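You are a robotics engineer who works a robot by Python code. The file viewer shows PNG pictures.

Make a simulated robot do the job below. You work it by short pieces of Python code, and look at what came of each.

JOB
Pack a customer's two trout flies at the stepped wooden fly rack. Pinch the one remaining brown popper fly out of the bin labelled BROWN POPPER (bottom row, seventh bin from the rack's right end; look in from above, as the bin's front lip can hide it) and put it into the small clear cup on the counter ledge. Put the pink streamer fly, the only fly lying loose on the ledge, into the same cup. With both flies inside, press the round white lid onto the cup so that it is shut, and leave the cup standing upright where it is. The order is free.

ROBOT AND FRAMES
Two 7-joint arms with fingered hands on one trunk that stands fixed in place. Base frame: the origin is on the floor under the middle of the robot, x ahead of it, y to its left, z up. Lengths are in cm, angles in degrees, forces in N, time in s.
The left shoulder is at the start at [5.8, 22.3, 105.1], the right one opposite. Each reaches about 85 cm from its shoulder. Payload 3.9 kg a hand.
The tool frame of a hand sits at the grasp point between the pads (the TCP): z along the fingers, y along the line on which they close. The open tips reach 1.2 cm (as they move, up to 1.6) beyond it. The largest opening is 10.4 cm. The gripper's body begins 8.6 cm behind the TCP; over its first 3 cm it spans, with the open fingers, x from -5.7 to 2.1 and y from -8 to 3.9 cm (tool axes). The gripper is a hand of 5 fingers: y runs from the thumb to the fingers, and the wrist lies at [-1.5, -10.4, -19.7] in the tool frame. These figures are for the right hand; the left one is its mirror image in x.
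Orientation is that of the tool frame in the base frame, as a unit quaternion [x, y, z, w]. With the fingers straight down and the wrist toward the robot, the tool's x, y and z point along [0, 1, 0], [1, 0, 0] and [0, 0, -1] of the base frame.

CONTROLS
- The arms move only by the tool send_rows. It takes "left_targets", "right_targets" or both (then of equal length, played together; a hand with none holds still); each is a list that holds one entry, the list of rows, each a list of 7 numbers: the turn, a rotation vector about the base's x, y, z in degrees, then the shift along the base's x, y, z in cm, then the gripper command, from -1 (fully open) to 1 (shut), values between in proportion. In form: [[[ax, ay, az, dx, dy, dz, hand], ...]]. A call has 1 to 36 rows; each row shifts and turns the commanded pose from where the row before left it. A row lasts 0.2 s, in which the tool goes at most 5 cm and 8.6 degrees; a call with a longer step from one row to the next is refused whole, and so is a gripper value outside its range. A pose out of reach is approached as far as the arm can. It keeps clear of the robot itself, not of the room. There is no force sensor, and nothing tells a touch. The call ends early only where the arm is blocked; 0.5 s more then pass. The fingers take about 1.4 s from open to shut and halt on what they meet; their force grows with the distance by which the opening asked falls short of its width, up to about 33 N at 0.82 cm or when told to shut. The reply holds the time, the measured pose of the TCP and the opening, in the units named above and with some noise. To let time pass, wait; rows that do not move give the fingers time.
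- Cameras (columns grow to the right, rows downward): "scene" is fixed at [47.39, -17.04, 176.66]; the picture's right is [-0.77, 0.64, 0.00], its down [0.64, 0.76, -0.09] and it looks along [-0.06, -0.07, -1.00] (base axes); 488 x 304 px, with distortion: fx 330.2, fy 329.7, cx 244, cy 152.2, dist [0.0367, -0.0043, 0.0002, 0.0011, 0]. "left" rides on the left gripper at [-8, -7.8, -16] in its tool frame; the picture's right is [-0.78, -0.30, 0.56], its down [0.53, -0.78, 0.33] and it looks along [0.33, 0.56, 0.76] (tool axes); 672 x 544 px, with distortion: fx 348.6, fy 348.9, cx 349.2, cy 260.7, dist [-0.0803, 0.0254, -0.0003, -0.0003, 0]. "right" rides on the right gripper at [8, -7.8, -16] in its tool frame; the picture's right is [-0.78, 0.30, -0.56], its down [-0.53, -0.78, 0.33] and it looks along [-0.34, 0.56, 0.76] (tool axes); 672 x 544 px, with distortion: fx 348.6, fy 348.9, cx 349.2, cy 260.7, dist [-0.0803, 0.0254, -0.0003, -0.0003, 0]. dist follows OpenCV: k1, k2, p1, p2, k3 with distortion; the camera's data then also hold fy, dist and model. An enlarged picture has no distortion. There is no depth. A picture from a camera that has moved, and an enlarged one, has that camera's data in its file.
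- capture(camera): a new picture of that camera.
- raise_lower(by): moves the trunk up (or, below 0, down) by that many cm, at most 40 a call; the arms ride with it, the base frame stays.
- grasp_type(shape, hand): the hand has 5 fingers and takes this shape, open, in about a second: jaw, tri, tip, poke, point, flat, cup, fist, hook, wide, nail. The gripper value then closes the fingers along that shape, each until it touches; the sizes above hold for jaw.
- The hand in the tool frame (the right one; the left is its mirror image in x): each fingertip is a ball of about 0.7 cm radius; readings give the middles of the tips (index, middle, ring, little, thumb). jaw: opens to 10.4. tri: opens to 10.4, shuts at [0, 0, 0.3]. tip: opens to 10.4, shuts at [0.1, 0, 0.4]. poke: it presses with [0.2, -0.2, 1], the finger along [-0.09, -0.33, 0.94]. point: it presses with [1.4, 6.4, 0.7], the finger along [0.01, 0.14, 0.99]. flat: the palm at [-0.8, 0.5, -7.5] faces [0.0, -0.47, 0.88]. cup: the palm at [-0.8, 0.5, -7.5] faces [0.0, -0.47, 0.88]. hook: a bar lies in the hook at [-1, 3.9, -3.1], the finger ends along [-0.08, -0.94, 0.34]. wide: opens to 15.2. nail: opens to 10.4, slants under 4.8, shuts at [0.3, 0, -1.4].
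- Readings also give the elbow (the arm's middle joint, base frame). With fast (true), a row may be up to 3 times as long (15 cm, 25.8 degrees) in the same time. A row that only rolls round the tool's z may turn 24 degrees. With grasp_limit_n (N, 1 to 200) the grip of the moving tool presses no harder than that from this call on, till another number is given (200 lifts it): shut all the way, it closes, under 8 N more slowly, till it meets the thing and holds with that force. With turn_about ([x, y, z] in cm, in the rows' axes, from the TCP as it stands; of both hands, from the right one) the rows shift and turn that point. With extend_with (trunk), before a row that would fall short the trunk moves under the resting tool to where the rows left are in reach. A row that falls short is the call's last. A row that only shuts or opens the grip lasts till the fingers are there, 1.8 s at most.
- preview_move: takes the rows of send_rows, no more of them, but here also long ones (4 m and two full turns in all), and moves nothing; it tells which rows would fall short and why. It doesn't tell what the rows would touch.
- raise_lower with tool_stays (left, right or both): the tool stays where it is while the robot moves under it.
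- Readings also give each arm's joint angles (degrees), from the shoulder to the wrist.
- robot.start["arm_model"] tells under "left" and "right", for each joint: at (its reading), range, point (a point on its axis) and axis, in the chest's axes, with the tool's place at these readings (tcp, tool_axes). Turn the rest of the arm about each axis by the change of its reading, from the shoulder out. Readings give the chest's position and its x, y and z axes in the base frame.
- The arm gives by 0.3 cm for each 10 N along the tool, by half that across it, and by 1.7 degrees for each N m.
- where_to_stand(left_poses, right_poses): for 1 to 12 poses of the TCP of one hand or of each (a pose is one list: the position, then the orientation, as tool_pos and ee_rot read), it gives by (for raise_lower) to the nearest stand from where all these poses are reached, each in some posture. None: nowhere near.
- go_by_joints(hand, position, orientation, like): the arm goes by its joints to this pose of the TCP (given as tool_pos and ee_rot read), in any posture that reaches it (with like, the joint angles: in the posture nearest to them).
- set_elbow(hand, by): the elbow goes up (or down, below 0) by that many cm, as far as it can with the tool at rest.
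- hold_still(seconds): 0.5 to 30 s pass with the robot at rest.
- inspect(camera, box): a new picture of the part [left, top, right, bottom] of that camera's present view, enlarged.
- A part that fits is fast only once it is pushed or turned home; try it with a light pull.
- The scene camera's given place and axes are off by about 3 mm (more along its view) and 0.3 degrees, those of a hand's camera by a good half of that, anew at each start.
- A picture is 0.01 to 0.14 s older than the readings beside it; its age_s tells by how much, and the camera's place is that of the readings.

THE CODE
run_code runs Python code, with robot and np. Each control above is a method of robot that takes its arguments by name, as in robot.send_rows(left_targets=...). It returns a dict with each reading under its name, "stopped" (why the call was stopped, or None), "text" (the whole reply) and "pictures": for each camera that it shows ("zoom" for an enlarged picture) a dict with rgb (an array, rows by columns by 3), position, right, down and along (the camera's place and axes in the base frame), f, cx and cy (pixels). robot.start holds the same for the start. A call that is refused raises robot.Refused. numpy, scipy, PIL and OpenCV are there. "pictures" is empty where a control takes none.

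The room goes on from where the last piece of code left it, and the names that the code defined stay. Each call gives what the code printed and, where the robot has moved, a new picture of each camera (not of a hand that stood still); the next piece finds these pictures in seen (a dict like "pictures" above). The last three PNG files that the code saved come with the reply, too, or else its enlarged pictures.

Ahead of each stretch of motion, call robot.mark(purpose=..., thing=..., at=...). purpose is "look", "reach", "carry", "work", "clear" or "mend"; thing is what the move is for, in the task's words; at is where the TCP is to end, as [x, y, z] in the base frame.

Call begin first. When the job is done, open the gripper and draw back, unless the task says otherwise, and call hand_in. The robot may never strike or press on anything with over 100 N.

Request:
begin()

```text
The code runs in /workdir/runs/start0.
time_s: 0.0
left_tool_pos: [50.37, -0.16, 116.29]
left_ee_rot: [0.708, 0.707, -0.001, -0.001]
left_finger_gap: 10.35
left_shape: jaw
left_fingertips: [[-0.56, 5.77, 0.36], [1.12, 5.96, 0.45], [2.86, 5.99, 0.01], [4.35, 5.67, -1.91], [0.05, -5.9, 0.21]]
left_joint angles: [120.9, 8.3, -58.1, 80.8, 67.9, -115.2, 63.1]
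left_elbow: [35.62, 25.31, 118.06]
right_tool_pos: [41.79, -45.47, 105.38]
right_ee_rot: [0.706, 0.708, 0.0, -0.001]
right_finger_gap: 10.36
right_shape: jaw
right_fingertips: [[0.62, 5.77, 0.27], [-1.13, 5.92, 0.43], [-2.78, 5.95, -0.01], [-4.33, 5.69, -1.87], [0.0, -5.92, 0.23]]
right_joint angles: [21.2, 95.8, 22.9, 107.2, 94.2, -86.0, 19.3]
right_elbow: [6.77, -55.01, 109.6]
trunk travel left (down, up): [-17.5, 21.6]
chest position: [2.11, -0.18, 105.74]
chest axes: [[0.9858, 0.0006, -0.1678], [-0.0002, 1.0, 0.0021], [0.1678, -0.0021, 0.9858]]
at 0 s; pictures: scene, right, left
```

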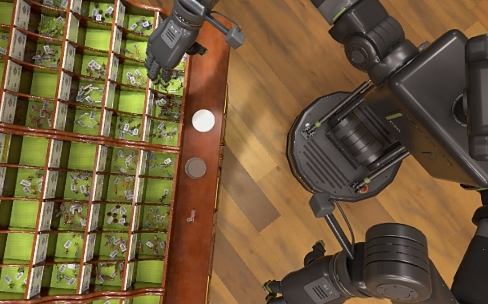

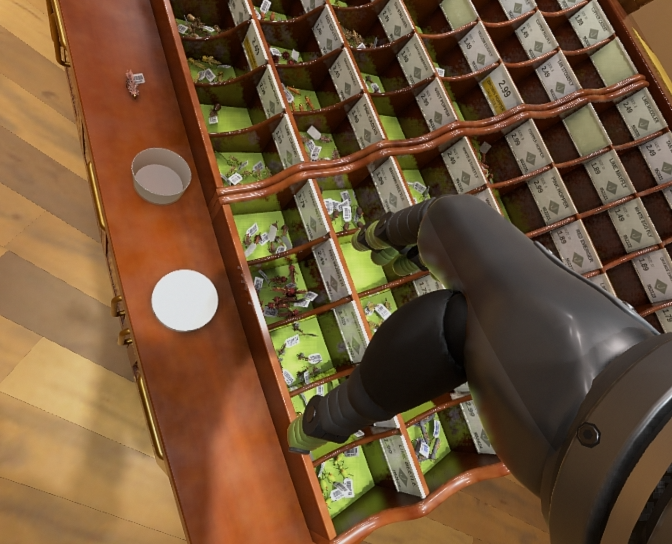

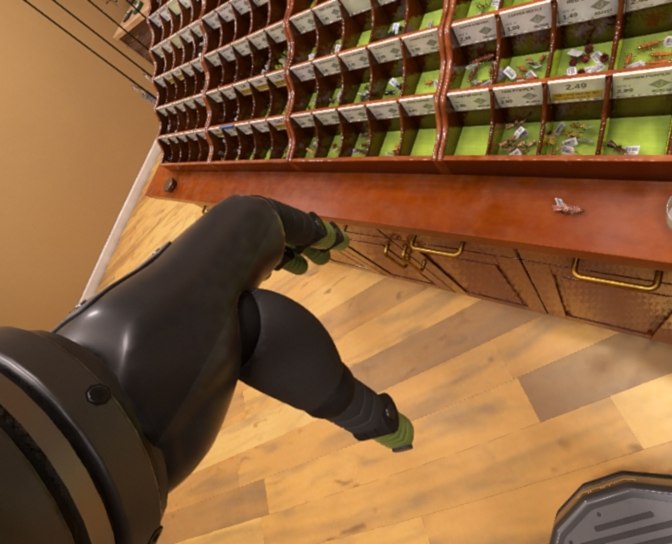

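```python
import numpy as np, cv2
from PIL import Image
print(robot.start.keys())
for k,v in robot.start['pictures'].items():
    print(k, {a:(b if a!='rgb' else b.shape) for a,b in v.items()})
print(robot.start['arm_model'])
r=robot.inspect(camera='scene',box=[130,90,250,240])
print(r['text'])
print({a:(b if a!='rgb' else b.shape) for a,b in r['pictures']['zoom'].items()})
```

```text
dict_keys(['stopped', 'text', 'time_s', 'left_tool_pos', 'left_ee_rot', 'left_finger_gap', 'left_shape', 'left_fingertips', 'left_joint angles', 'left_elbow', 'right_tool_pos', 'right_ee_rot', 'right_finger_gap', 'right_shape', 'right_fingertips', 'right_joint angles', 'right_elbow', 'trunk travel left (down, up)', 'chest position', 'chest axes', 'pictures', 'arm_model'])
scene {'position': array([ 47.39, -17.04, 176.66]), 'right': array([-0.7653,  0.6437,  0.    ]), 'down': array([ 0.6408,  0.762 , -0.0935]), 'along': array([-0.0602, -0.0716, -0.9956]), 'f': 330.2, 'cx': 244.0, 'cy': 152.2, 'fy': 329.7, 'dist': array([ 0.0367, -0.0043,  0.0002,  0.0011,  0.    ]), 'model': 'radial', 'age_s': 0.117, 'rgb': (304, 488, 3)}
right {'position': array([ 34.17, -37.61, 121.51]), 'right': array([ 0.2974, -0.7768,  0.5552]), 'down': array([-0.7771, -0.5348, -0.3319]), 'along': array([ 0.5547, -0.3328, -0.7626]), 'f': 348.6, 'cx': 349.2, 'cy': 260.7, 'fy': 348.9, 'dist': array([-0.0803,  0.0254, -0.0003, -0.0003,  0.    ]), 'model': 'radial', 'age_s': 0.022, 'rgb': (544, 672, 3)}
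left {'position': array([ 42.62,  -8.29, 132.26]), 'right': array([-0.2961, -0.7757, -0.5573]), 'down': array([-0.7776,  0.5346, -0.331 ]), 'along': array([ 0.5546,  0.3354, -0.7615]), 'f': 348.6, 'cx': 349.2, 'cy': 260.7, 'fy': 348.9, 'dist': array([-0.0803,  0.0254, -0.0003, -0.0003,  0.    ]), 'model': 'radial', 'age_s': 0.02, 'rgb': (544, 672, 3)}
{'left': {'at': [120.87, 8.32, -58.1, 80.84, 67.91, -115.22, 63.12], 'range': [[-66.0, 170.0], [-23.0, 147.0], [-147.0, 147.0], [2.0, 144.0], [-164.0, 164.0], [-115.0, 115.0], [-172.0, 172.0]], 'point': [[3.86, 15.58, 0.01], [3.86, 22.53, 0.0], [12.2, 23.96, 5.0], [31.33, 25.62, 17.69], [32.78, 18.38, 24.27], [32.17, 1.83, 36.45], [36.17, 1.82, 32.68]], 'axis': [[-0.0004, -1.0, 0.0021], [-0.5142, 0.002, 0.8576], [-0.8487, -0.1455, -0.5085], [0.5019, -0.5246, -0.6877], [0.0295, 0.805, -0.5926], [-0.6122, -0.4541, -0.6473], [-0.7274, 0.0025, 0.6862]], 'slides': [False, False, False, False, False, False, False], 'tcp': [45.78, 0.27, 18.77], 'tool_axes': [[0.0003, 1.0, -0.0033], [0.9858, 0.0002, 0.168], [0.168, -0.0033, -0.9858]]}, 'right': {'at': [21.18, 95.76, 22.88, 107.19, 94.17, -85.96, 19.33], 'range': [[-66.0, 170.0], [-23.0, 147.0], [-147.0, 147.0], [2.0, 144.0], [-164.0, 164.0], [-115.0, 115.0], [-172.0, 172.0]], 'point': [[3.85, -15.13, 0.08], [3.85, -22.08, 0.09], [3.48, -31.86, 1.03], [4.08, -54.59, 4.61], [11.18, -53.25, 11.35], [25.52, -46.41, 24.42], [29.52, -46.42, 20.64]], 'axis': [[-0.0004, -1.0, 0.0021], [-0.932, -0.0004, -0.3625], [-0.0367, -0.9947, 0.0957], [-0.6947, 0.0942, 0.7131], [0.6971, 0.3324, 0.6352], [0.2273, -0.9428, 0.244], [0.7274, -0.0022, -0.6862]], 'slides': [False, False, False, False, False, False, False], 'tcp': [39.12, -44.97, 6.72], 'tool_axes': [[-0.0001, 1.0, -0.0034], [0.9858, 0.0007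, 0.1679], [0.1679, -0.0033, -0.9858]]}}
2.06 times; it has an f, cx and cy of its own
{'position': array([ 47.39, -17.04, 176.66]), 'right': array([-0.7653,  0.6437,  0.    ]), 'down': array([ 0.6408,  0.762 , -0.0935]), 'along': array([-0.0602, -0.0716, -0.9956]), 'f': 678.7, 'cx': 354.6, 'cy': 127.8, 'age_s': 0.117, 'rgb': (308, 488, 3)}
at 0 s; pictures: 002_zoom.png
```

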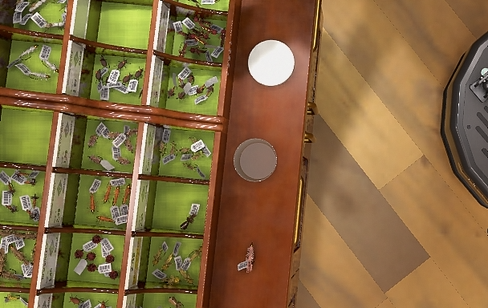

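```python
import os
def sv(name,rgb,s=1):
    im=Image.fromarray(np.asarray(rgb).astype(np.uint8))
    if s!=1: im=im.resize((int(im.width*s),int(im.height*s)),Image.LANCZOS)
    im.save(name)
def ray(p,u,v):
    fx=p['f']; fy=p.get('fy',fx)
    if 'dist' in p and p['dist'] is not None:
        K=np.array([[fx,0,p['cx']],[0,fy,p['cy']],[0,0,1.]])
        x,y=cv2.undistortPointsIter(np.array([[[u,v]]],float),K,np.array(p['dist'],float),None,None,(3,50,1e-9))[0,0]
    else: x=(u-p['cx'])/fx; y=(v-p['cy'])/fy
    d=np.array(p['right'])*x+np.array(p['down'])*y+np.array(p['along'])
    return np.array(p['position'],float), d/np.linalg.norm(d)
def onz(p,u,v,z):
    o,d=ray(p,u,v); return o+d*(z-o[2])/d[2]
def proj(p,X):
    X=np.atleast_2d(np.array(X,float))-np.array(p['position'])
    c=np.stack([X@np.array(p['right']),X@np.array(p['down']),X@np.array(p['along'])],1)
    fx=p['f']; fy=p.get('fy',fx)
    K=np.array([[fx,0,p['cx']],[0,fy,p['cy']],[0,0,1.]])
    D=np.array(p['dist'],float) if p.get('dist') is not None else np.zeros(5)
    return cv2.projectPoints(c,np.zeros(3),np.zeros(3),K,D)[0][:,0,:]
def tri(*obs):
    A=np.zeros((3,3));b=np.zeros(3);rs=[]
    for p,u,v in obs:
        o,d=ray(p,u,v);M=np.eye(3)-np.outer(d,d);A+=M;b+=M@o;rs.append((o,M))
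    X=np.linalg.solve(A,b)
    return X,[round(float(np.linalg.norm(M@(X-o))),2) for o,M in rs]
def zoom(cam,box):
    return robot.inspect(camera=cam,box=box)['pictures']['zoom']
P0=dict(robot.start['pictures'])
z1=zoom('scene',[120,0,240,100]); z2=zoom('scene',[120,150,220,212]); z3=zoom('scene',[120,190,220,252])
sv('a.png',z1['rgb'],2);sv('b.png',z2['rgb'],2);sv('c.png',z3['rgb'],2)
```

```text
at 0 s; pictures: a.png, b.png, c.png
```

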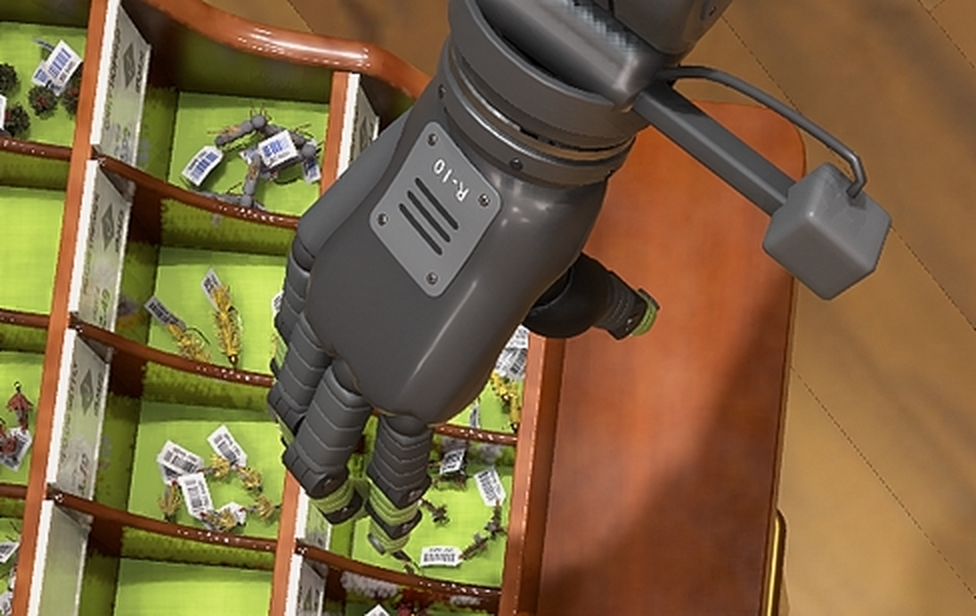

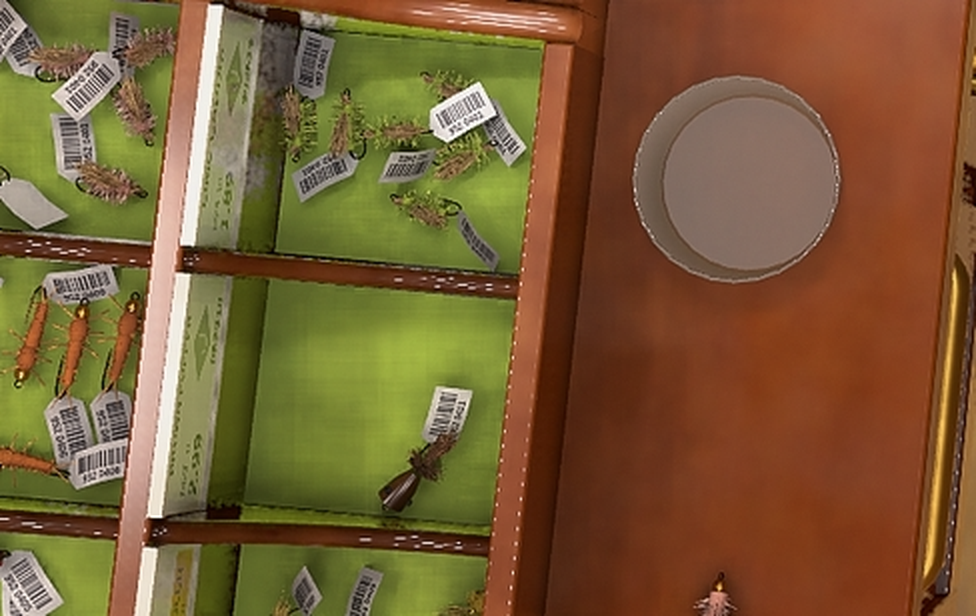

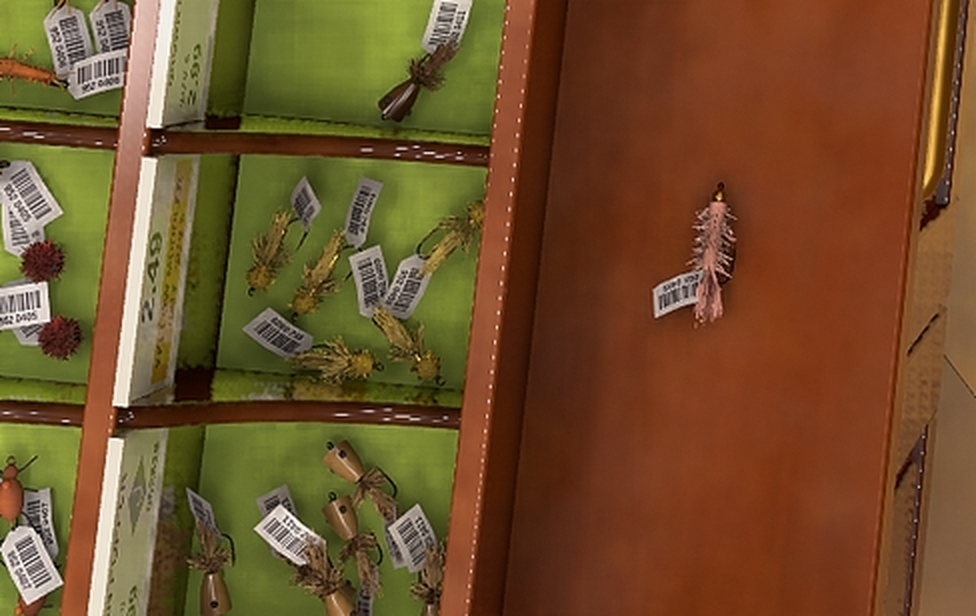

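```python
zl1=zoom('left',[540,60,672,170]); zl2=zoom('left',[530,150,672,260]); zr1=zoom('right',[110,50,310,215])
sv('a.png',zl1['rgb'],1.5);sv('b.png',zl2['rgb'],1.5);sv('c.png',zr1['rgb'],1.5)
```

```text
at 0 s; pictures: a.png, b.png, c.png
```

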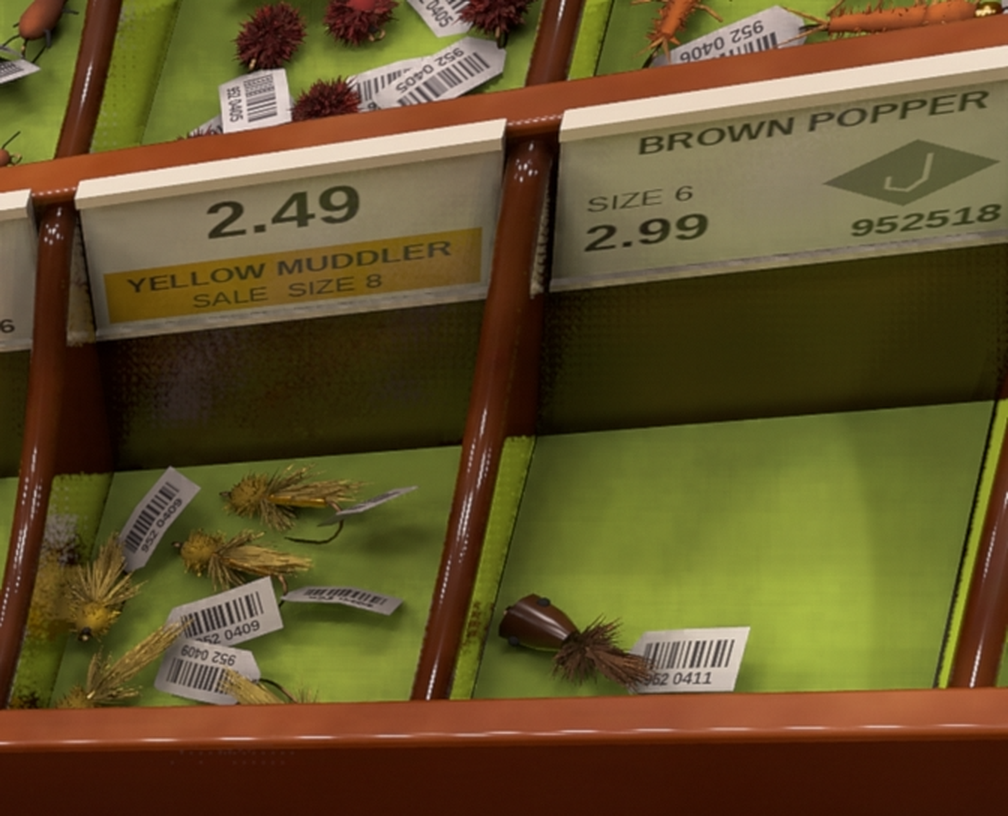

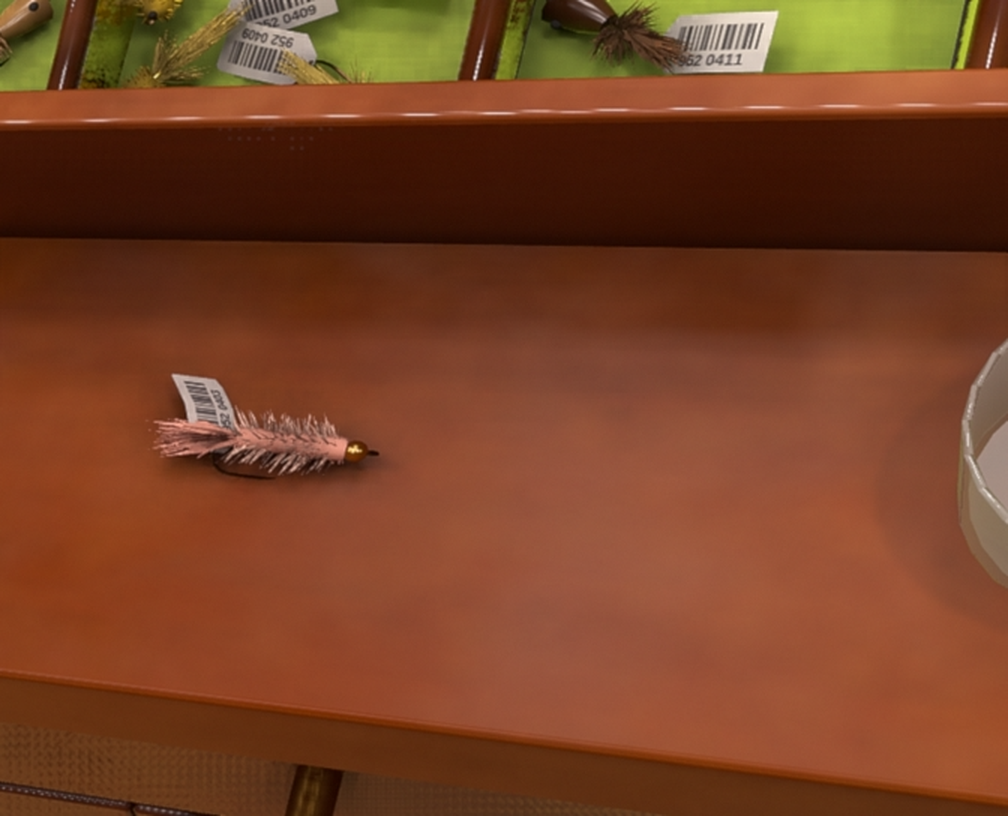

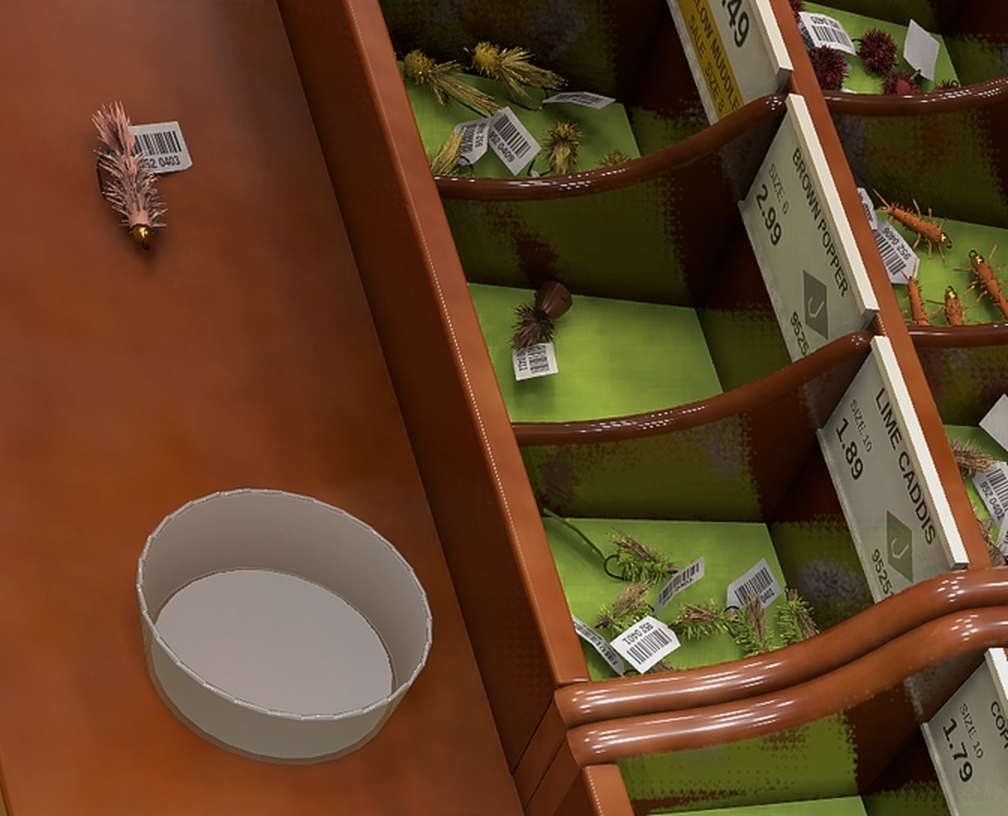

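```python
def S(p,u,v,s): return (p,(u+.5)/s-.5,(v+.5)/s-.5)
np.set_printoptions(precision=2,suppress=True)
print('bead',tri(S(z3,719,195,2),S(zl2,356,451,1.5),S(zr1,143,235,1.5)))
print('pink tail',tri(S(z3,708,322,2),S(zl2,155,440,1.5),S(zr1,110,105,1.5)))
print('popper head',tri(S(z2,398,492,2),S(zl1,538,622,1.5),S(zr1,553,300,1.5)))
print('popper tag corner',tri(S(z2,440,387,2),S(zl1,750,627,1.5),S(zr1,557,372,1.5)))
print('popper tag corner2',tri(S(z2,473,391,2),S(zl1,733,690,1.5),S(zr1,517,380,1.5)))
print('bin back-left floor',tri(S(z2,242,505,2),S(zl1,536,436,1.5),S(zr1,696,308,1.5)))
print('label top left',tri(S(z2,150,517,2),S(zl1,562,115,1.5),S(zr1,802,96,1.5)))
print('divider L at lip',tri(S(z2,490,546,2),S(zl1,430,698,1.5),S(zr1,437,185,1.5)))
print('divider R at lip',tri(S(z2,518,287,2),S(zl1,971,686,1.5),S(zr1,516,433,1.5)))
zs_cup=zoom('scene',[170,148,220,190]); zs_lid=zoom('scene',[178,100,228,142]); zr_cup=zoom('right',[115,135,215,215]); zr_lid=zoom('right',[135,258,235,340])
zs_pop=zoom('scene',[145,180,195,212]); zr_pop=zoom('right',[185,85,255,140])
sv('a.png',np.vstack([zs_cup['rgb'],zs_lid['rgb']]),2);sv('b.png',zr_cup['rgb'],1.5);sv('c.png',zr_lid['rgb'],1.5)
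print(zs_cup['rgb'].shape,zs_lid['rgb'].shape)
```

```text
bead (array([ 62.95, -20.66,  84.27]), [0.37, 0.16, 0.37])
pink tail (array([ 65.37, -18.14,  84.5 ]), [0.37, 0.14, 0.45])
popper head (array([ 67.87, -28.31,  85.86]), [0.32, 0.2, 0.38])
popper tag corner (array([ 65.01, -29.72,  86.87]), [0.38, 0.22, 0.4])
popper tag corner2 (array([ 64.46, -29.09,  86.33]), [0.35, 0.2, 0.38])
bin back-left floor (array([ 71.54, -30.9 ,  85.3 ]), [0.31, 0.21, 0.38])
label top left (array([ 71.46, -30.96,  93.26]), [0.31, 0.25, 0.4])
divider L at lip (array([ 66.38, -25.34,  88.21]), [0.38, 0.19, 0.39])
divider R at lip (array([ 61.48, -30.26,  88.2 ]), [0.41, 0.25, 0.4])
(308, 488, 3) (308, 488, 3)
at 0 s; pictures: a.png, b.png, c.png
```

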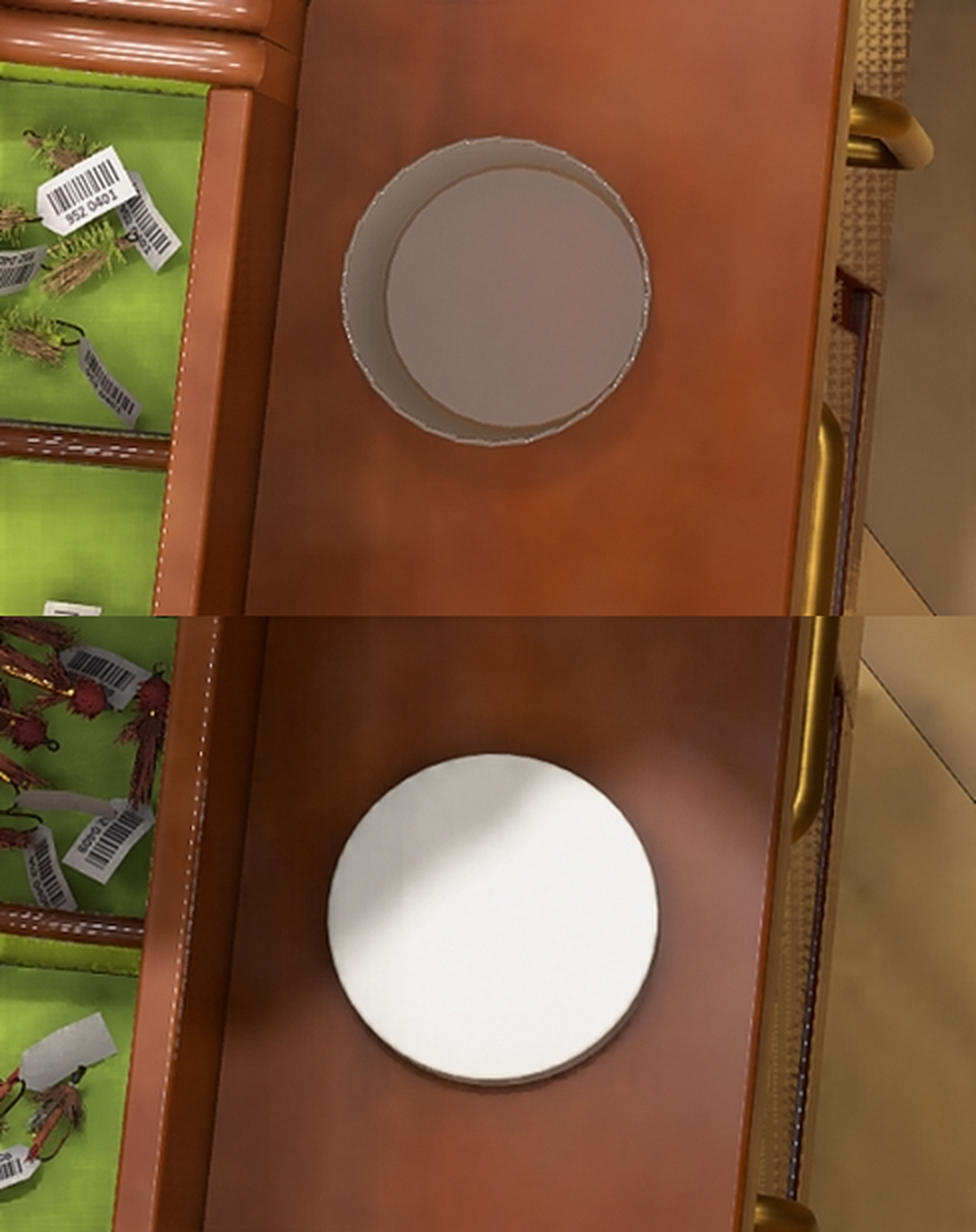

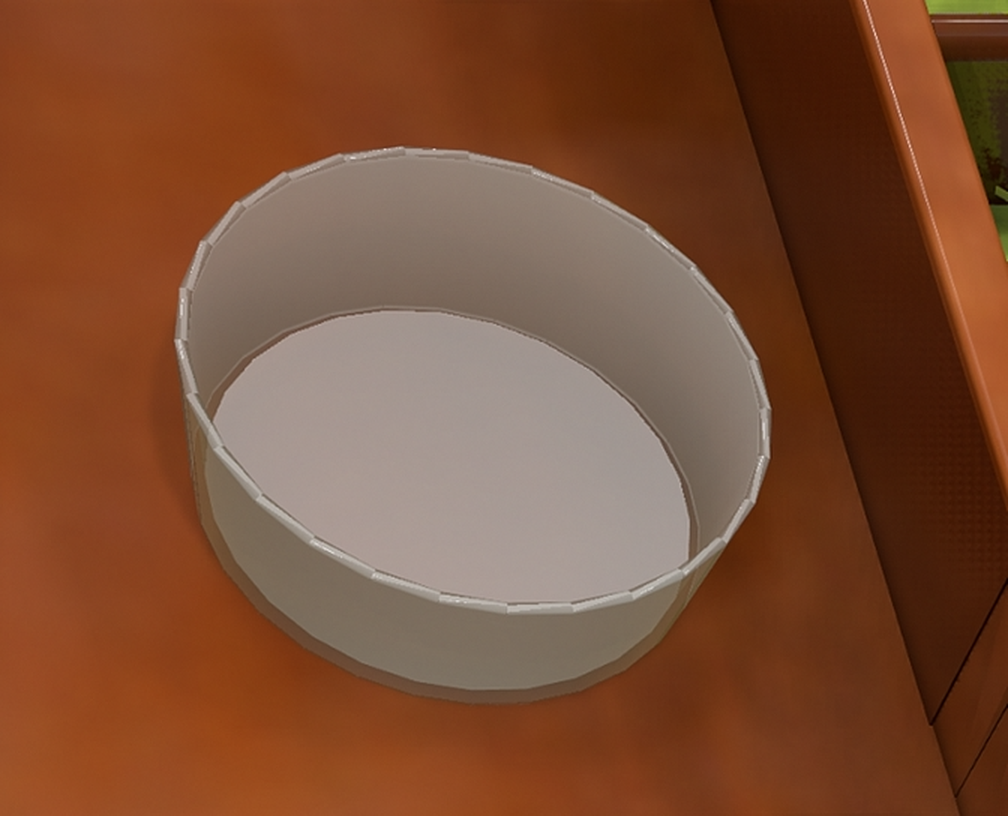

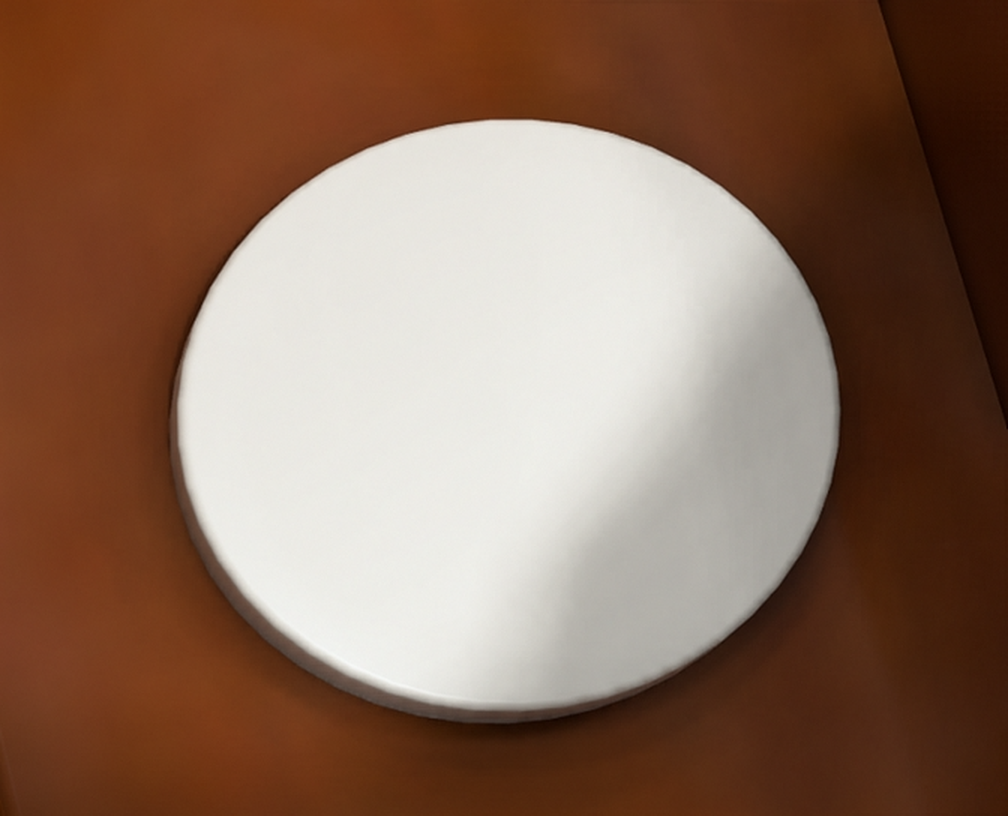

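```python
from scipy.optimize import least_squares
from scipy.spatial.transform import Rotation as R
def circ(p,pts,s,z):
    X=np.array([onz(*S(p,u,v,s),z) for u,v in pts])[:,:2]
    f=lambda q:np.linalg.norm(X-q[:2],axis=1)-q[2]
    r=least_squares(f,[*X.mean(0),3]); return r.x,round(float(np.std(r.fun)),3)
rim_r=[(343,157),(405,149),(470,154),(533,169),(594,193),(650,226),(697,268),(733,313),(758,360),(769,410),(767,458),(753,503),(724,543),(684,573),(634,595),(574,608),(508,608),(441,599),(374,576),(312,541),(258,498),(217,447),(191,395),(178,342),(182,290),(203,243),(240,203),(288,175)]
rim_s=[(496+153*np.cos(a),291+153*np.sin(a)) for a in np.linspace(0,6,12)]
for z in [86,86.5,87,87.5,88]:
    print('rim',z,circ(zr_cup,rim_r,1.5,z),circ(zs_cup,rim_s,2,z))
bot_r=[(203,528),(225,575),(268,620),(330,665),(400,692),(480,703),(550,698),(610,678),(660,640)]
bot_in=[(215,420),(250,360),(320,322),(400,310),(490,320),(570,355),(640,415),(682,485),(689,550)]
bot_s=[(517+129*np.cos(a),297+129*np.sin(a)) for a in np.linspace(0,6,12)]
for z in [83.5,84,84.5]:
    print('bot',z,circ(zr_cup,bot_r,1.5,z),circ(zr_cup,bot_in,1.5,z),circ(zs_cup,bot_s,2,z))
def edgepts(p,thr=150):
    g=p['rgb'].min(2); m=(g>thr).astype(np.uint8)
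    cs,_=cv2.findContours(m,cv2.RETR_EXTERNAL,cv2.CHAIN_APPROX_NONE)
    c=max(cs,key=cv2.contourArea); return c[::8,0,:].astype(float)
for z in [84,84.5,85,85.5]:
    print('lid',z,circ(zr_lid,edgepts(zr_lid,130),1,z),circ(zs_lid,edgepts(zs_lid,130),1,z))
print('bead LR',tri(S(zl2,356,451,1.5),S(zr1,143,235,1.5)))
print('pop LR',tri(S(zl1,538,622,1.5),S(zr1,553,300,1.5)))
zs_pink=zoom('scene',[170,200,215,232]); zl_pop=zoom('left',[590,125,660,170])
sv('a.png',np.vstack([zs_pop['rgb'],zs_pink['rgb']]),2);sv('b.png',zr_pop['rgb'],1.5);sv('c.png',zl_pop['rgb'],1.5)
```

```text
rim 86 (array([ 55.76, -29.09,   2.9 ]), 0.011) (array([ 54.85, -28.83,   2.86]), 0.014)
rim 86.5 (array([ 55.46, -29.21,   2.86]), 0.01) (array([ 54.81, -28.77,   2.85]), 0.014)
rim 87 (array([ 55.15, -29.33,   2.82]), 0.01) (array([ 54.76, -28.7 ,   2.83]), 0.014)
rim 87.5 (array([ 54.85, -29.45,   2.78]), 0.01) (array([ 54.72, -28.64,   2.82]), 0.013)
rim 88 (array([ 54.54, -29.57,   2.73]), 0.01) (array([ 54.68, -28.57,   2.8 ]), 0.013)
bot 83.5 (array([ 55.58, -29.15,   2.6 ]), 0.011) (array([ 55.69, -29.12,   2.48]), 0.012) (array([ 54.82, -28.8 ,   2.48]), 0.012)
bot 84 (array([ 55.29, -29.26,   2.56]), 0.011) (array([ 55.41, -29.23,   2.45]), 0.012) (array([ 54.78, -28.74,   2.47]), 0.011)
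bot 84.5 (array([ 55.01, -29.37,   2.53]), 0.011) (array([ 55.12, -29.34,   2.41]), 0.012) (array([ 54.74, -28.68,   2.45]), 0.011)
lid 84 (array([ 45.64, -38.42,   3.19]), 0.012) (array([ 44.8 , -38.09,   3.17]), 0.013)
lid 84.5 (array([ 45.49, -38.41,   3.15]), 0.012) (array([ 44.81, -37.98,   3.15]), 0.013)
lid 85 (array([ 45.34, -38.4 ,   3.1 ]), 0.012) (array([ 44.83, -37.87,   3.14]), 0.013)
lid 85.5 (array([ 45.18, -38.38,   3.06]), 0.011) (array([ 44.84, -37.75,   3.12]), 0.013)
bead LR (array([ 63.36, -20.71,  83.87]), [0.14, 0.14])
pop LR (array([ 68.36, -28.43,  85.42]), [0.18, 0.18])
at 0 s; pictures: a.png, b.png, c.png
```

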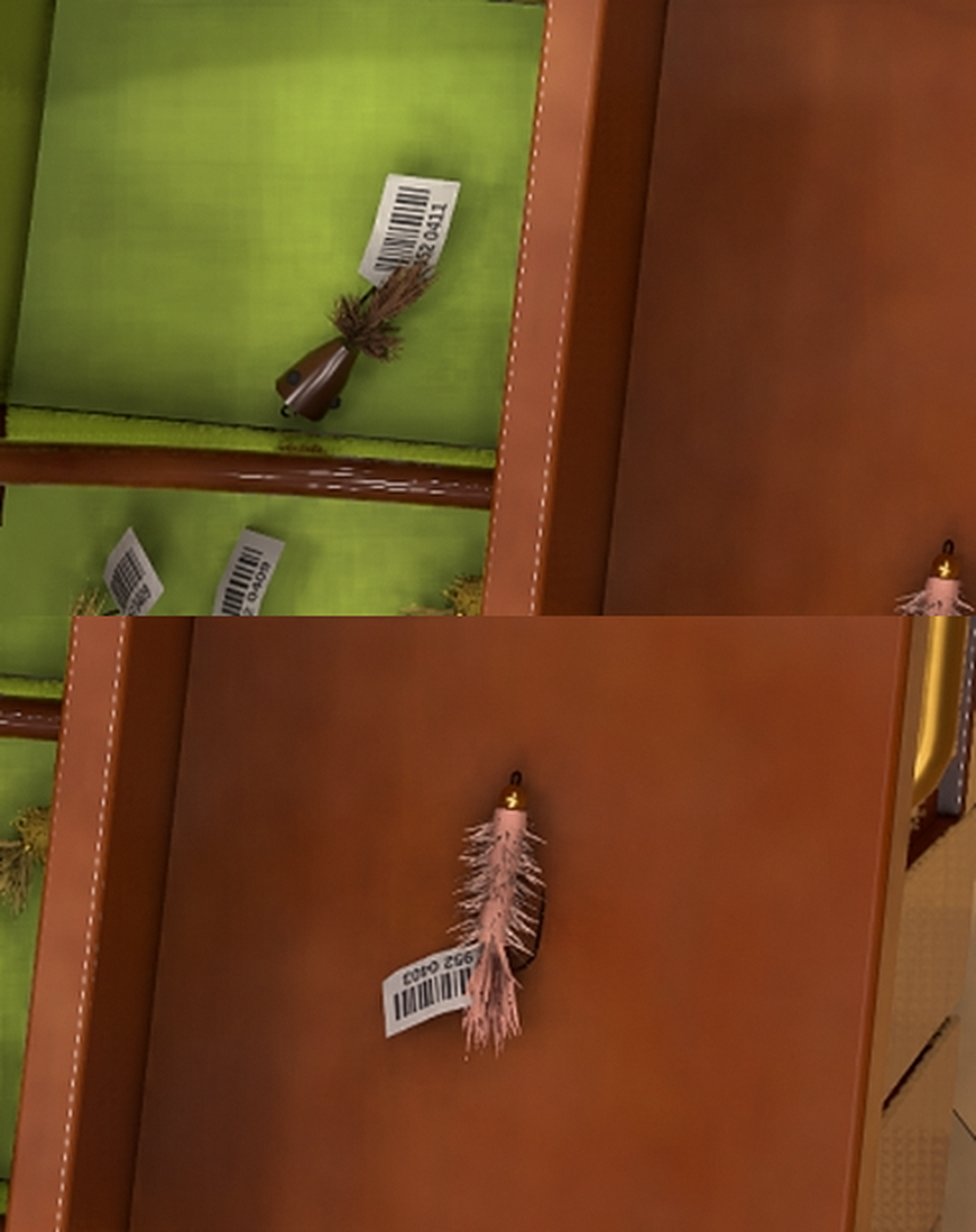

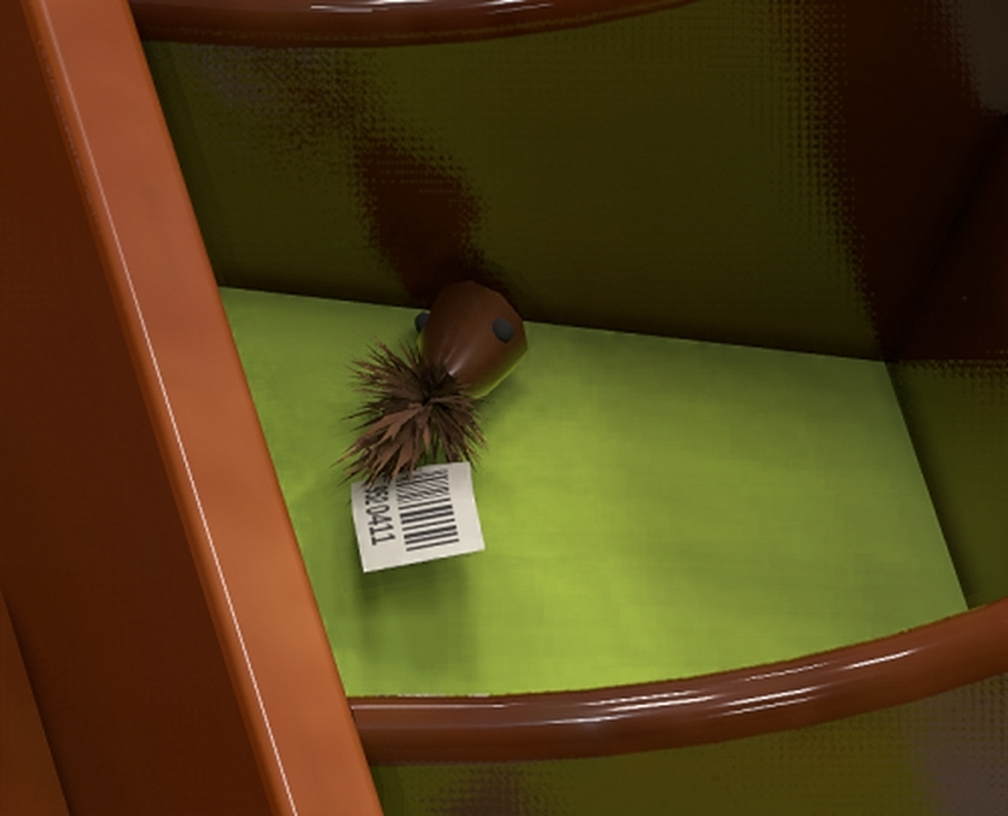

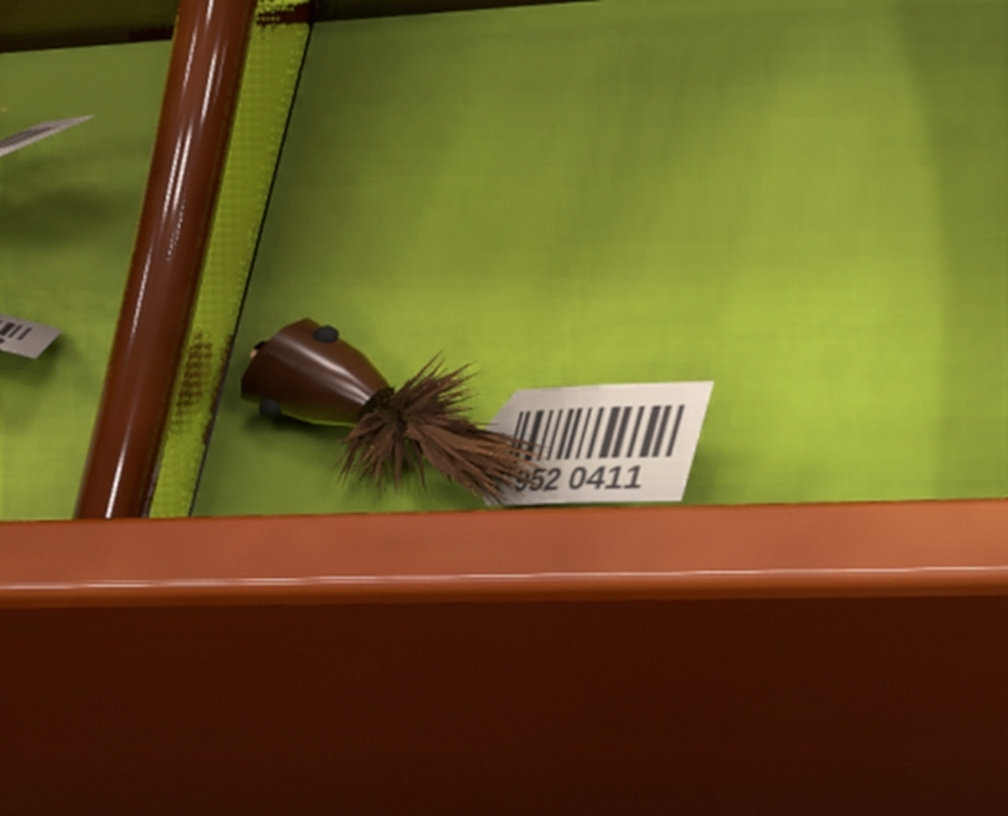

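```python
def Rt(yaw,pitch=0,roll=0):
    # tool z down, tool y along yaw; pitch about tool x, roll about tool y
    a=np.radians(yaw); M=np.array([[-np.sin(a),np.cos(a),0],[np.cos(a),np.sin(a),0],[0,0,-1]]).T
    return R.from_matrix(M)*R.from_euler('x',pitch,degrees=True)*R.from_euler('y',roll,degrees=True)
last=robot.start
def pose(r=None,h='right'):
    r=r or last
    return np.array(r[h+'_tool_pos'],float),R.from_quat(r[h+'_ee_rot'])
def prev(wps,h='right',g=-1):
    p,q=pose(h=h);rows=[]
    for P,Q in wps:
        rows.append([*np.degrees((Q*q.inv()).as_rotvec()),*(np.array(P)-p),g]);p,q=np.array(P),Q
    r=robot.preview_move(**{h+'_targets':[[list(map(float,x)) for x in rows]]}); print(r['text']); return r
prev([([64,-20,92],Rt(-44)),([64,-20,84],Rt(-44)),([64,-20,92],Rt(-44)),([55,-29,90],Rt(-44)),([67.5,-28.4,96],Rt(-55)),([67.5,-28.4,85],Rt(-55)),([67.5,-28.4,85],Rt(-80))])
print(robot.where_to_stand(right_poses=[[64,-20,84,*Rt(-44).as_quat()],[67.5,-28.4,85,*Rt(-60).as_quat()],[45.3,-38.3,84.5,*Rt(0).as_quat()]])['text'])
prev([([64,-20,92],Rt(-44)),([64,-20,84],Rt(-44)),([64,-20,92],Rt(-44)),([55,-29,90],Rt(-44))],h='left')
```

```text
right hand would fall short: row 1, 2, 3, 5, 6, 7 (row 1: joint 1, 2 at its end (1 is at the shoulder); short by 2.5 cm and 3.0 degrees; another posture of the arm reaches the last pose; with extend_with the robot looks for a place from which the rows are in reach)
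right fingertips at the last pose, as now bent (base frame): [[69.0, -33.9, 84.9], [67.3, -34.2, 84.8], [65.7, -34.5, 85.2], [64.1, -34.6, 87.1], [66.4, -22.4, 85.0]]
by: -10.0
left hand would fall short: row 4 (row 4: joint 2 at its end (1 is at the shoulder); short by 2.6 cm and 0.0 degrees; no clear posture reaches the last pose from here; it does with the tool turned by [0.0, -15.0, 0.0] degrees about the base axes; with extend_with the robot looks for a place from which the rows are in reach)
left fingertips at the last pose, as now bent (base frame): [[58.7, -33.4, 89.9], [59.9, -32.3, 89.8], [61.2, -31.1, 90.2], [62.0, -29.8, 92.1], [50.7, -24.9, 90.0]]
at 0 s; pictures: scene
```

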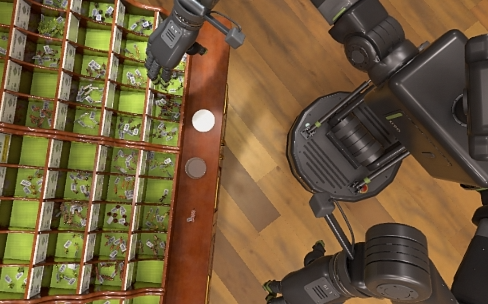

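```python
AM=robot.start['arm_model']
def fk(h,q,r=None,pts=False):
    r=r or last; m=AM[h]
    Rm=np.eye(3);t=np.zeros(3);P=[]
    for i in range(7):
        a=np.array(m['axis'][i]);p=np.array(m['point'][i])
        P.append(Rm@p+t)
        Ri=R.from_rotvec(a/np.linalg.norm(a)*np.radians(q[i]-m['at'][i])).as_matrix()
        t=Rm@(p-Ri@p)+t;Rm=Rm@Ri
    C=np.array(r['chest axes']).T;c=np.array(r['chest position'])
    pos=c+C@(Rm@np.array(m['tcp'])+t);rot=C@Rm@np.array(m['tool_axes']).T
    if pts: return pos,R.from_matrix(rot),[c+C@p for p in P]
    return pos,R.from_matrix(rot)
print(fk('right',last['right_joint angles'])[0],fk('right',last['right_joint angles'])[1].as_quat())
def iks(h,P,Q,dz=0,n=30,r=None):
    rg=np.array(AM[h]['range']);rng=np.random.default_rng(0);out=[]
    P=np.array(P,float)-[0,0,dz]
    def f(q):
        p,o=fk(h,q,r);return np.r_[p-P,np.degrees((o*Q.inv()).as_rotvec())*.5]
    for k in range(n):
        s=least_squares(f,rng.uniform(rg[:,0],rg[:,1]),bounds=(rg[:,0],rg[:,1]),max_nfev=60)
        if s.cost<0.01: out.append((np.min(np.minimum(s.x-rg[:,0],rg[:,1]-s.x)),s.x,fk(h,s.x,r,True)[2][3]+[0,0,dz]))
    out.sort(key=lambda x:-x[0]);return out
for name,P,Q in [('pink',[64,-20,84.5],Rt(-44)),('pink-25',[64,-20,84.5],Rt(-25)),('pop45',[67.5,-28.4,86],Rt(-45)),('pop60',[67.5,-28.4,86],Rt(-60)),('pop80',[67.5,-28.4,86],Rt(-80))]:
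  for h in ['right','left']:
    for dz in [0,-10]:
        o=iks(h,P,Q,dz,n=10)
        print(name,h,dz,len(o),*( [np.round(x,0) for x in o[0]] if o else []))
```

```text
[ 41.79 -45.14 105.74] [ 0.71  0.71 -0.    0.  ]
pink right 0 6 29.0 [ 116.   26. -118.   82.   70.  -78.  104.] [ 35. -35. 113.]
pink right -10 5 22.0 [ 117.   28. -101.   79. -112.   93.  -87.] [ 35. -36. 104.]
pink left 0 2 3.0 [ 92. -20. -68.  31.  63. -59.   4.] [ 36.   9. 102.]
pink left -10 1 1.0 [107. -22. -77.  24.  82. -63.   2.] [35.  8. 99.]
pink-25 right 0 7 33.0 [  98.   35.  -89.   88. -128.   82. -100.] [ 34. -40. 104.]
pink-25 right -10 7 29.0 [ 111.   34.  -92.   85. -117.   86. -105.] [ 34. -39. 101.]
pink-25 left 0 3 3.0 [ 97. -20. -86.  34.  65. -59.  35.] [ 36.   9. 104.]
pink-25 left -10 2 0.0 [108. -23. -82.  29.  72. -66.  29.] [ 35.   8. 100.]
pop45 right 0 6 28.0 [  99.   35.  -88.   73. -127.   87.  -96.] [ 34. -39. 105.]
pop45 right -10 5 19.0 [ 106.   33.  -82.   69. -126.   96. -104.] [ 34. -38.  99.]
pop45 left 0 0
pop45 left -10 0
pop60 right 0 6 22.0 [ 102.   29.  -93.   66. -124.   93.  -84.] [ 35. -36. 106.]
pop60 right -10 6 18.0 [ 114.   27.  -97.   62. -116.   97.  -90.] [ 35. -36. 102.]
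pop60 left 0 0
pop60 left -10 0
pop80 right 0 7 7.0 [  94.   20.  -75.   52. -139.  108.  -78.] [ 37. -32. 102.]
pop80 right -10 5 7.0 [ 127.   11. -140.   47.  -77.   89.  -77.] [ 35. -27. 109.]
pop80 left 0 0
pop80 left -10 0
at 0 s; pictures: none, as the robot has not moved
```

```python
r=prev([([55,-28,100],Rt(0)),([64,-20,94],Rt(-10)),([64,-20,92],Rt(-44)),([64,-20,84],Rt(-44))])
print(r.keys())
r=prev([([55,-35,100],Rt(-30)),([64,-20,92],Rt(-44)),([64,-20,84],Rt(-44))])
r=prev([([64,-20,92],Rt(-25)),([64,-20,84],Rt(-25))])
q0=np.array(last['right_joint angles'])
def iknear(h,P,Q,q0,r=None,w=0.002):
    rg=np.array(AM[h]['range'])
    def f(q):
        p,o=fk(h,q,r);return np.r_[p-P,np.degrees((o*Q.inv()).as_rotvec())*.5,w*(q-q0)]
    s=least_squares(f,np.clip(q0,rg[:,0]+.1,rg[:,1]-.1),bounds=(rg[:,0],rg[:,1]));return s.x,np.linalg.norm(s.fun[:6])
for like in ([116,26,-118,82,70,-78,104],[100,30,-95,82,60,-80,100]):
    q1,e=iknear('right',np.array([63,-20.5,94]),Rt(-44),np.array(like,float));print(q1,e)
    for t in np.linspace(0,1,9):
        p,o,J=fk('right',q0+(q1-q0)*t,pts=True);print(round(t,2),p,o.apply([0,0,1]),J[3],J[5])
```

```text
right hand would fall short: row 3, 4 (row 3: joint 1, 2 at its end (1 is at the shoulder); short by 0.9 cm and 15.0 degrees; another posture of the arm reaches the last pose; with extend_with the robot looks for a place from which the rows are in reach)
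right fingertips at the last pose, as now bent (base frame): [[68.5, -23.4, 83.9], [67.4, -24.7, 83.8], [66.2, -26.0, 84.2], [65.0, -26.9, 86.1], [59.7, -15.7, 84.0]]
dict_keys(['stopped', 'text', 'right hand would fall short', 'right fingertips at the last pose, as now bent (base frame)', 'pictures'])
right hand would fall short: row 2, 3 (row 2: joint 1, 2 at its end (1 is at the shoulder); short by 2.9 cm and 2.0 degrees; another posture of the arm reaches the last pose; with extend_with the robot looks for a place from which the rows are in reach)
right fingertips at the last pose, as now bent (base frame): [[68.5, -23.4, 83.9], [67.4, -24.7, 83.8], [66.2, -26.0, 84.2], [65.0, -26.9, 86.1], [59.7, -15.7, 84.0]]
right hand would fall short: row 2 (row 2: joint 1, 2 at its end (1 is at the shoulder); short by 1.1 cm and 0.0 degrees; another posture of the arm reaches the last pose; with extend_with the robot looks for a place from which the rows are in reach)
right fingertips at the last pose, as now bent (base frame): [[69.4, -21.8, 83.9], [68.8, -23.3, 83.8], [68.1, -24.9, 84.2], [67.2, -26.2, 86.1], [58.6, -17.3, 84.0]]
[ 124.87   27.52 -114.07   82.87   76.68  -85.31   97.17] 0.00014934692585759078
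0.0 [ 41.79 -45.14 105.74] [-0. -0. -1.] [  6.91 -54.77 109.51] [ 31.36 -46.61 125.47]
0.12 [ 43.51 -45.13 100.34] [-0.05  0.24 -0.97] [  8.3  -54.99 104.72] [ 33.93 -49.68 120.03]
0.25 [ 46.43 -42.    95.51] [-0.1   0.42 -0.9 ] [ 11.62 -54.31 100.95] [ 38.07 -49.35 114.91]
0.38 [ 49.81 -36.52  91.99] [-0.17  0.53 -0.83] [ 16.3  -52.76  98.86] [ 43.07 -45.74 111.23]
0.5 [ 52.87 -29.99  89.89] [-0.24  0.56 -0.8 ] [ 21.59 -50.41  98.87] [ 47.83 -39.55 109.47]
0.62 [ 55.29 -23.92  88.89] [-0.28  0.51 -0.82] [ 26.63 -47.4  101.07] [ 51.39 -31.99 109.38]
0.75 [ 57.4  -19.76  88.8 ] [-0.26  0.39 -0.88] [ 30.65 -43.85 105.21] [ 53.39 -24.47 110.3 ]
0.88 [ 59.87 -18.53  90.08] [-0.17  0.22 -0.96] [ 33.   -39.94 110.8 ] [ 54.19 -18.28 111.71]
1.0 [ 63.  -20.5  94. ] [ 0. -0. -1.] [ 33.32 -35.78 117.16] [ 54.46 -14.32 113.73]
[112.74  30.27 -94.84  82.87  64.02 -96.45  93.19] 0.0001820304540673683
0.0 [ 41.79 -45.14 105.74] [-0. -0. -1.] [  6.91 -54.77 109.51] [ 31.36 -46.61 125.47]
0.12 [ 43.2  -46.05 100.73] [-0.05  0.2  -0.98] [  8.17 -55.   104.91] [ 33.58 -49.72 120.59]
0.25 [ 45.73 -44.23  95.99] [-0.09  0.36 -0.93] [ 11.1  -54.42 101.12] [ 37.22 -49.98 115.85]
0.38 [ 48.94 -40.2   92.25] [-0.15  0.46 -0.87] [ 15.29 -53.04  98.66] [ 41.81 -47.36 112.21]
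0.5 [ 52.23 -34.86  89.87] [-0.2   0.49 -0.85] [ 20.2  -50.92  97.92] [ 46.53 -42.26 110.2 ]
0.62 [ 55.19 -29.3   88.84] [-0.23  0.46 -0.86] [ 25.16 -48.15  99.04] [ 50.47 -35.42 109.83]
0.75 [ 57.78 -24.58  89.03] [-0.22  0.36 -0.91] [ 29.54 -44.83 101.93] [ 53.07 -27.83 110.65]
0.88 [ 60.3  -21.53  90.56] [-0.15  0.2  -0.97] [ 32.79 -41.09 106.28] [ 54.27 -20.51 112.08]
1.0 [ 63.  -20.5  94. ] [ 0.  0. -1.] [ 34.5  -37.05 111.63] [ 54.46 -14.32 113.73]
at 0 s; pictures: scene
```

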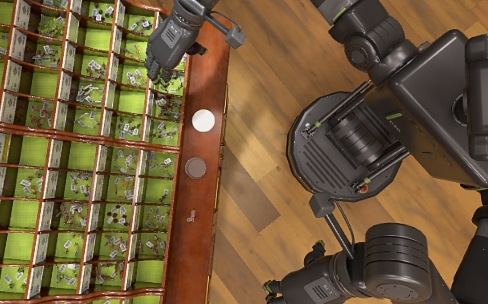

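```python
import io,contextlib
def pv(wps,h='right',g=-1):
    with contextlib.redirect_stdout(io.StringIO()): r=prev(wps,h,g)
    return r['text'].split('\n')[0][:230]
for mid in ([([43,-42,96],Rt(0))],[([42,-42,93],Rt(0)),([55,-28,93],Rt(-10))],[([45,-40,94],Rt(-20))],[([45,-34,96],Rt(0))],[([45,-40,94],Rt(15))],[([50,-40,95],Rt(0))]):
    print(pv(mid+[([63,-20.5,92],Rt(-44)),([64,-20,85],Rt(-44))]))
```

```text
every row is in reach
every row is in reach
right hand would fall short: row 2, 3 (row 2: joint 1, 2 at its end (1 is at the shoulder); short by 1.6 cm and 1.0 degrees; another posture of the arm reaches the last pose; with extend_with the robot looks for a place from which
right hand would fall short: row 2, 3 (row 2: joint 1, 2 at its end (1 is at the shoulder); short by 1.4 cm and 3.0 degrees; another posture of the arm reaches the last pose; with extend_with the robot looks for a place from which
right hand would fall short: row 2, 3 (row 2: joint 1, 2 at its end (1 is at the shoulder); short by 1.4 cm and 3.0 degrees; another posture of the arm reaches the last pose; with extend_with the robot looks for a place from which
right hand would fall short: row 2, 3 (row 2: joint 1, 2 at its end (1 is at the shoulder); short by 1.4 cm and 3.0 degrees; another posture of the arm reaches the last pose; with extend_with the robot looks for a place from which
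at 0 s; pictures: scene
```

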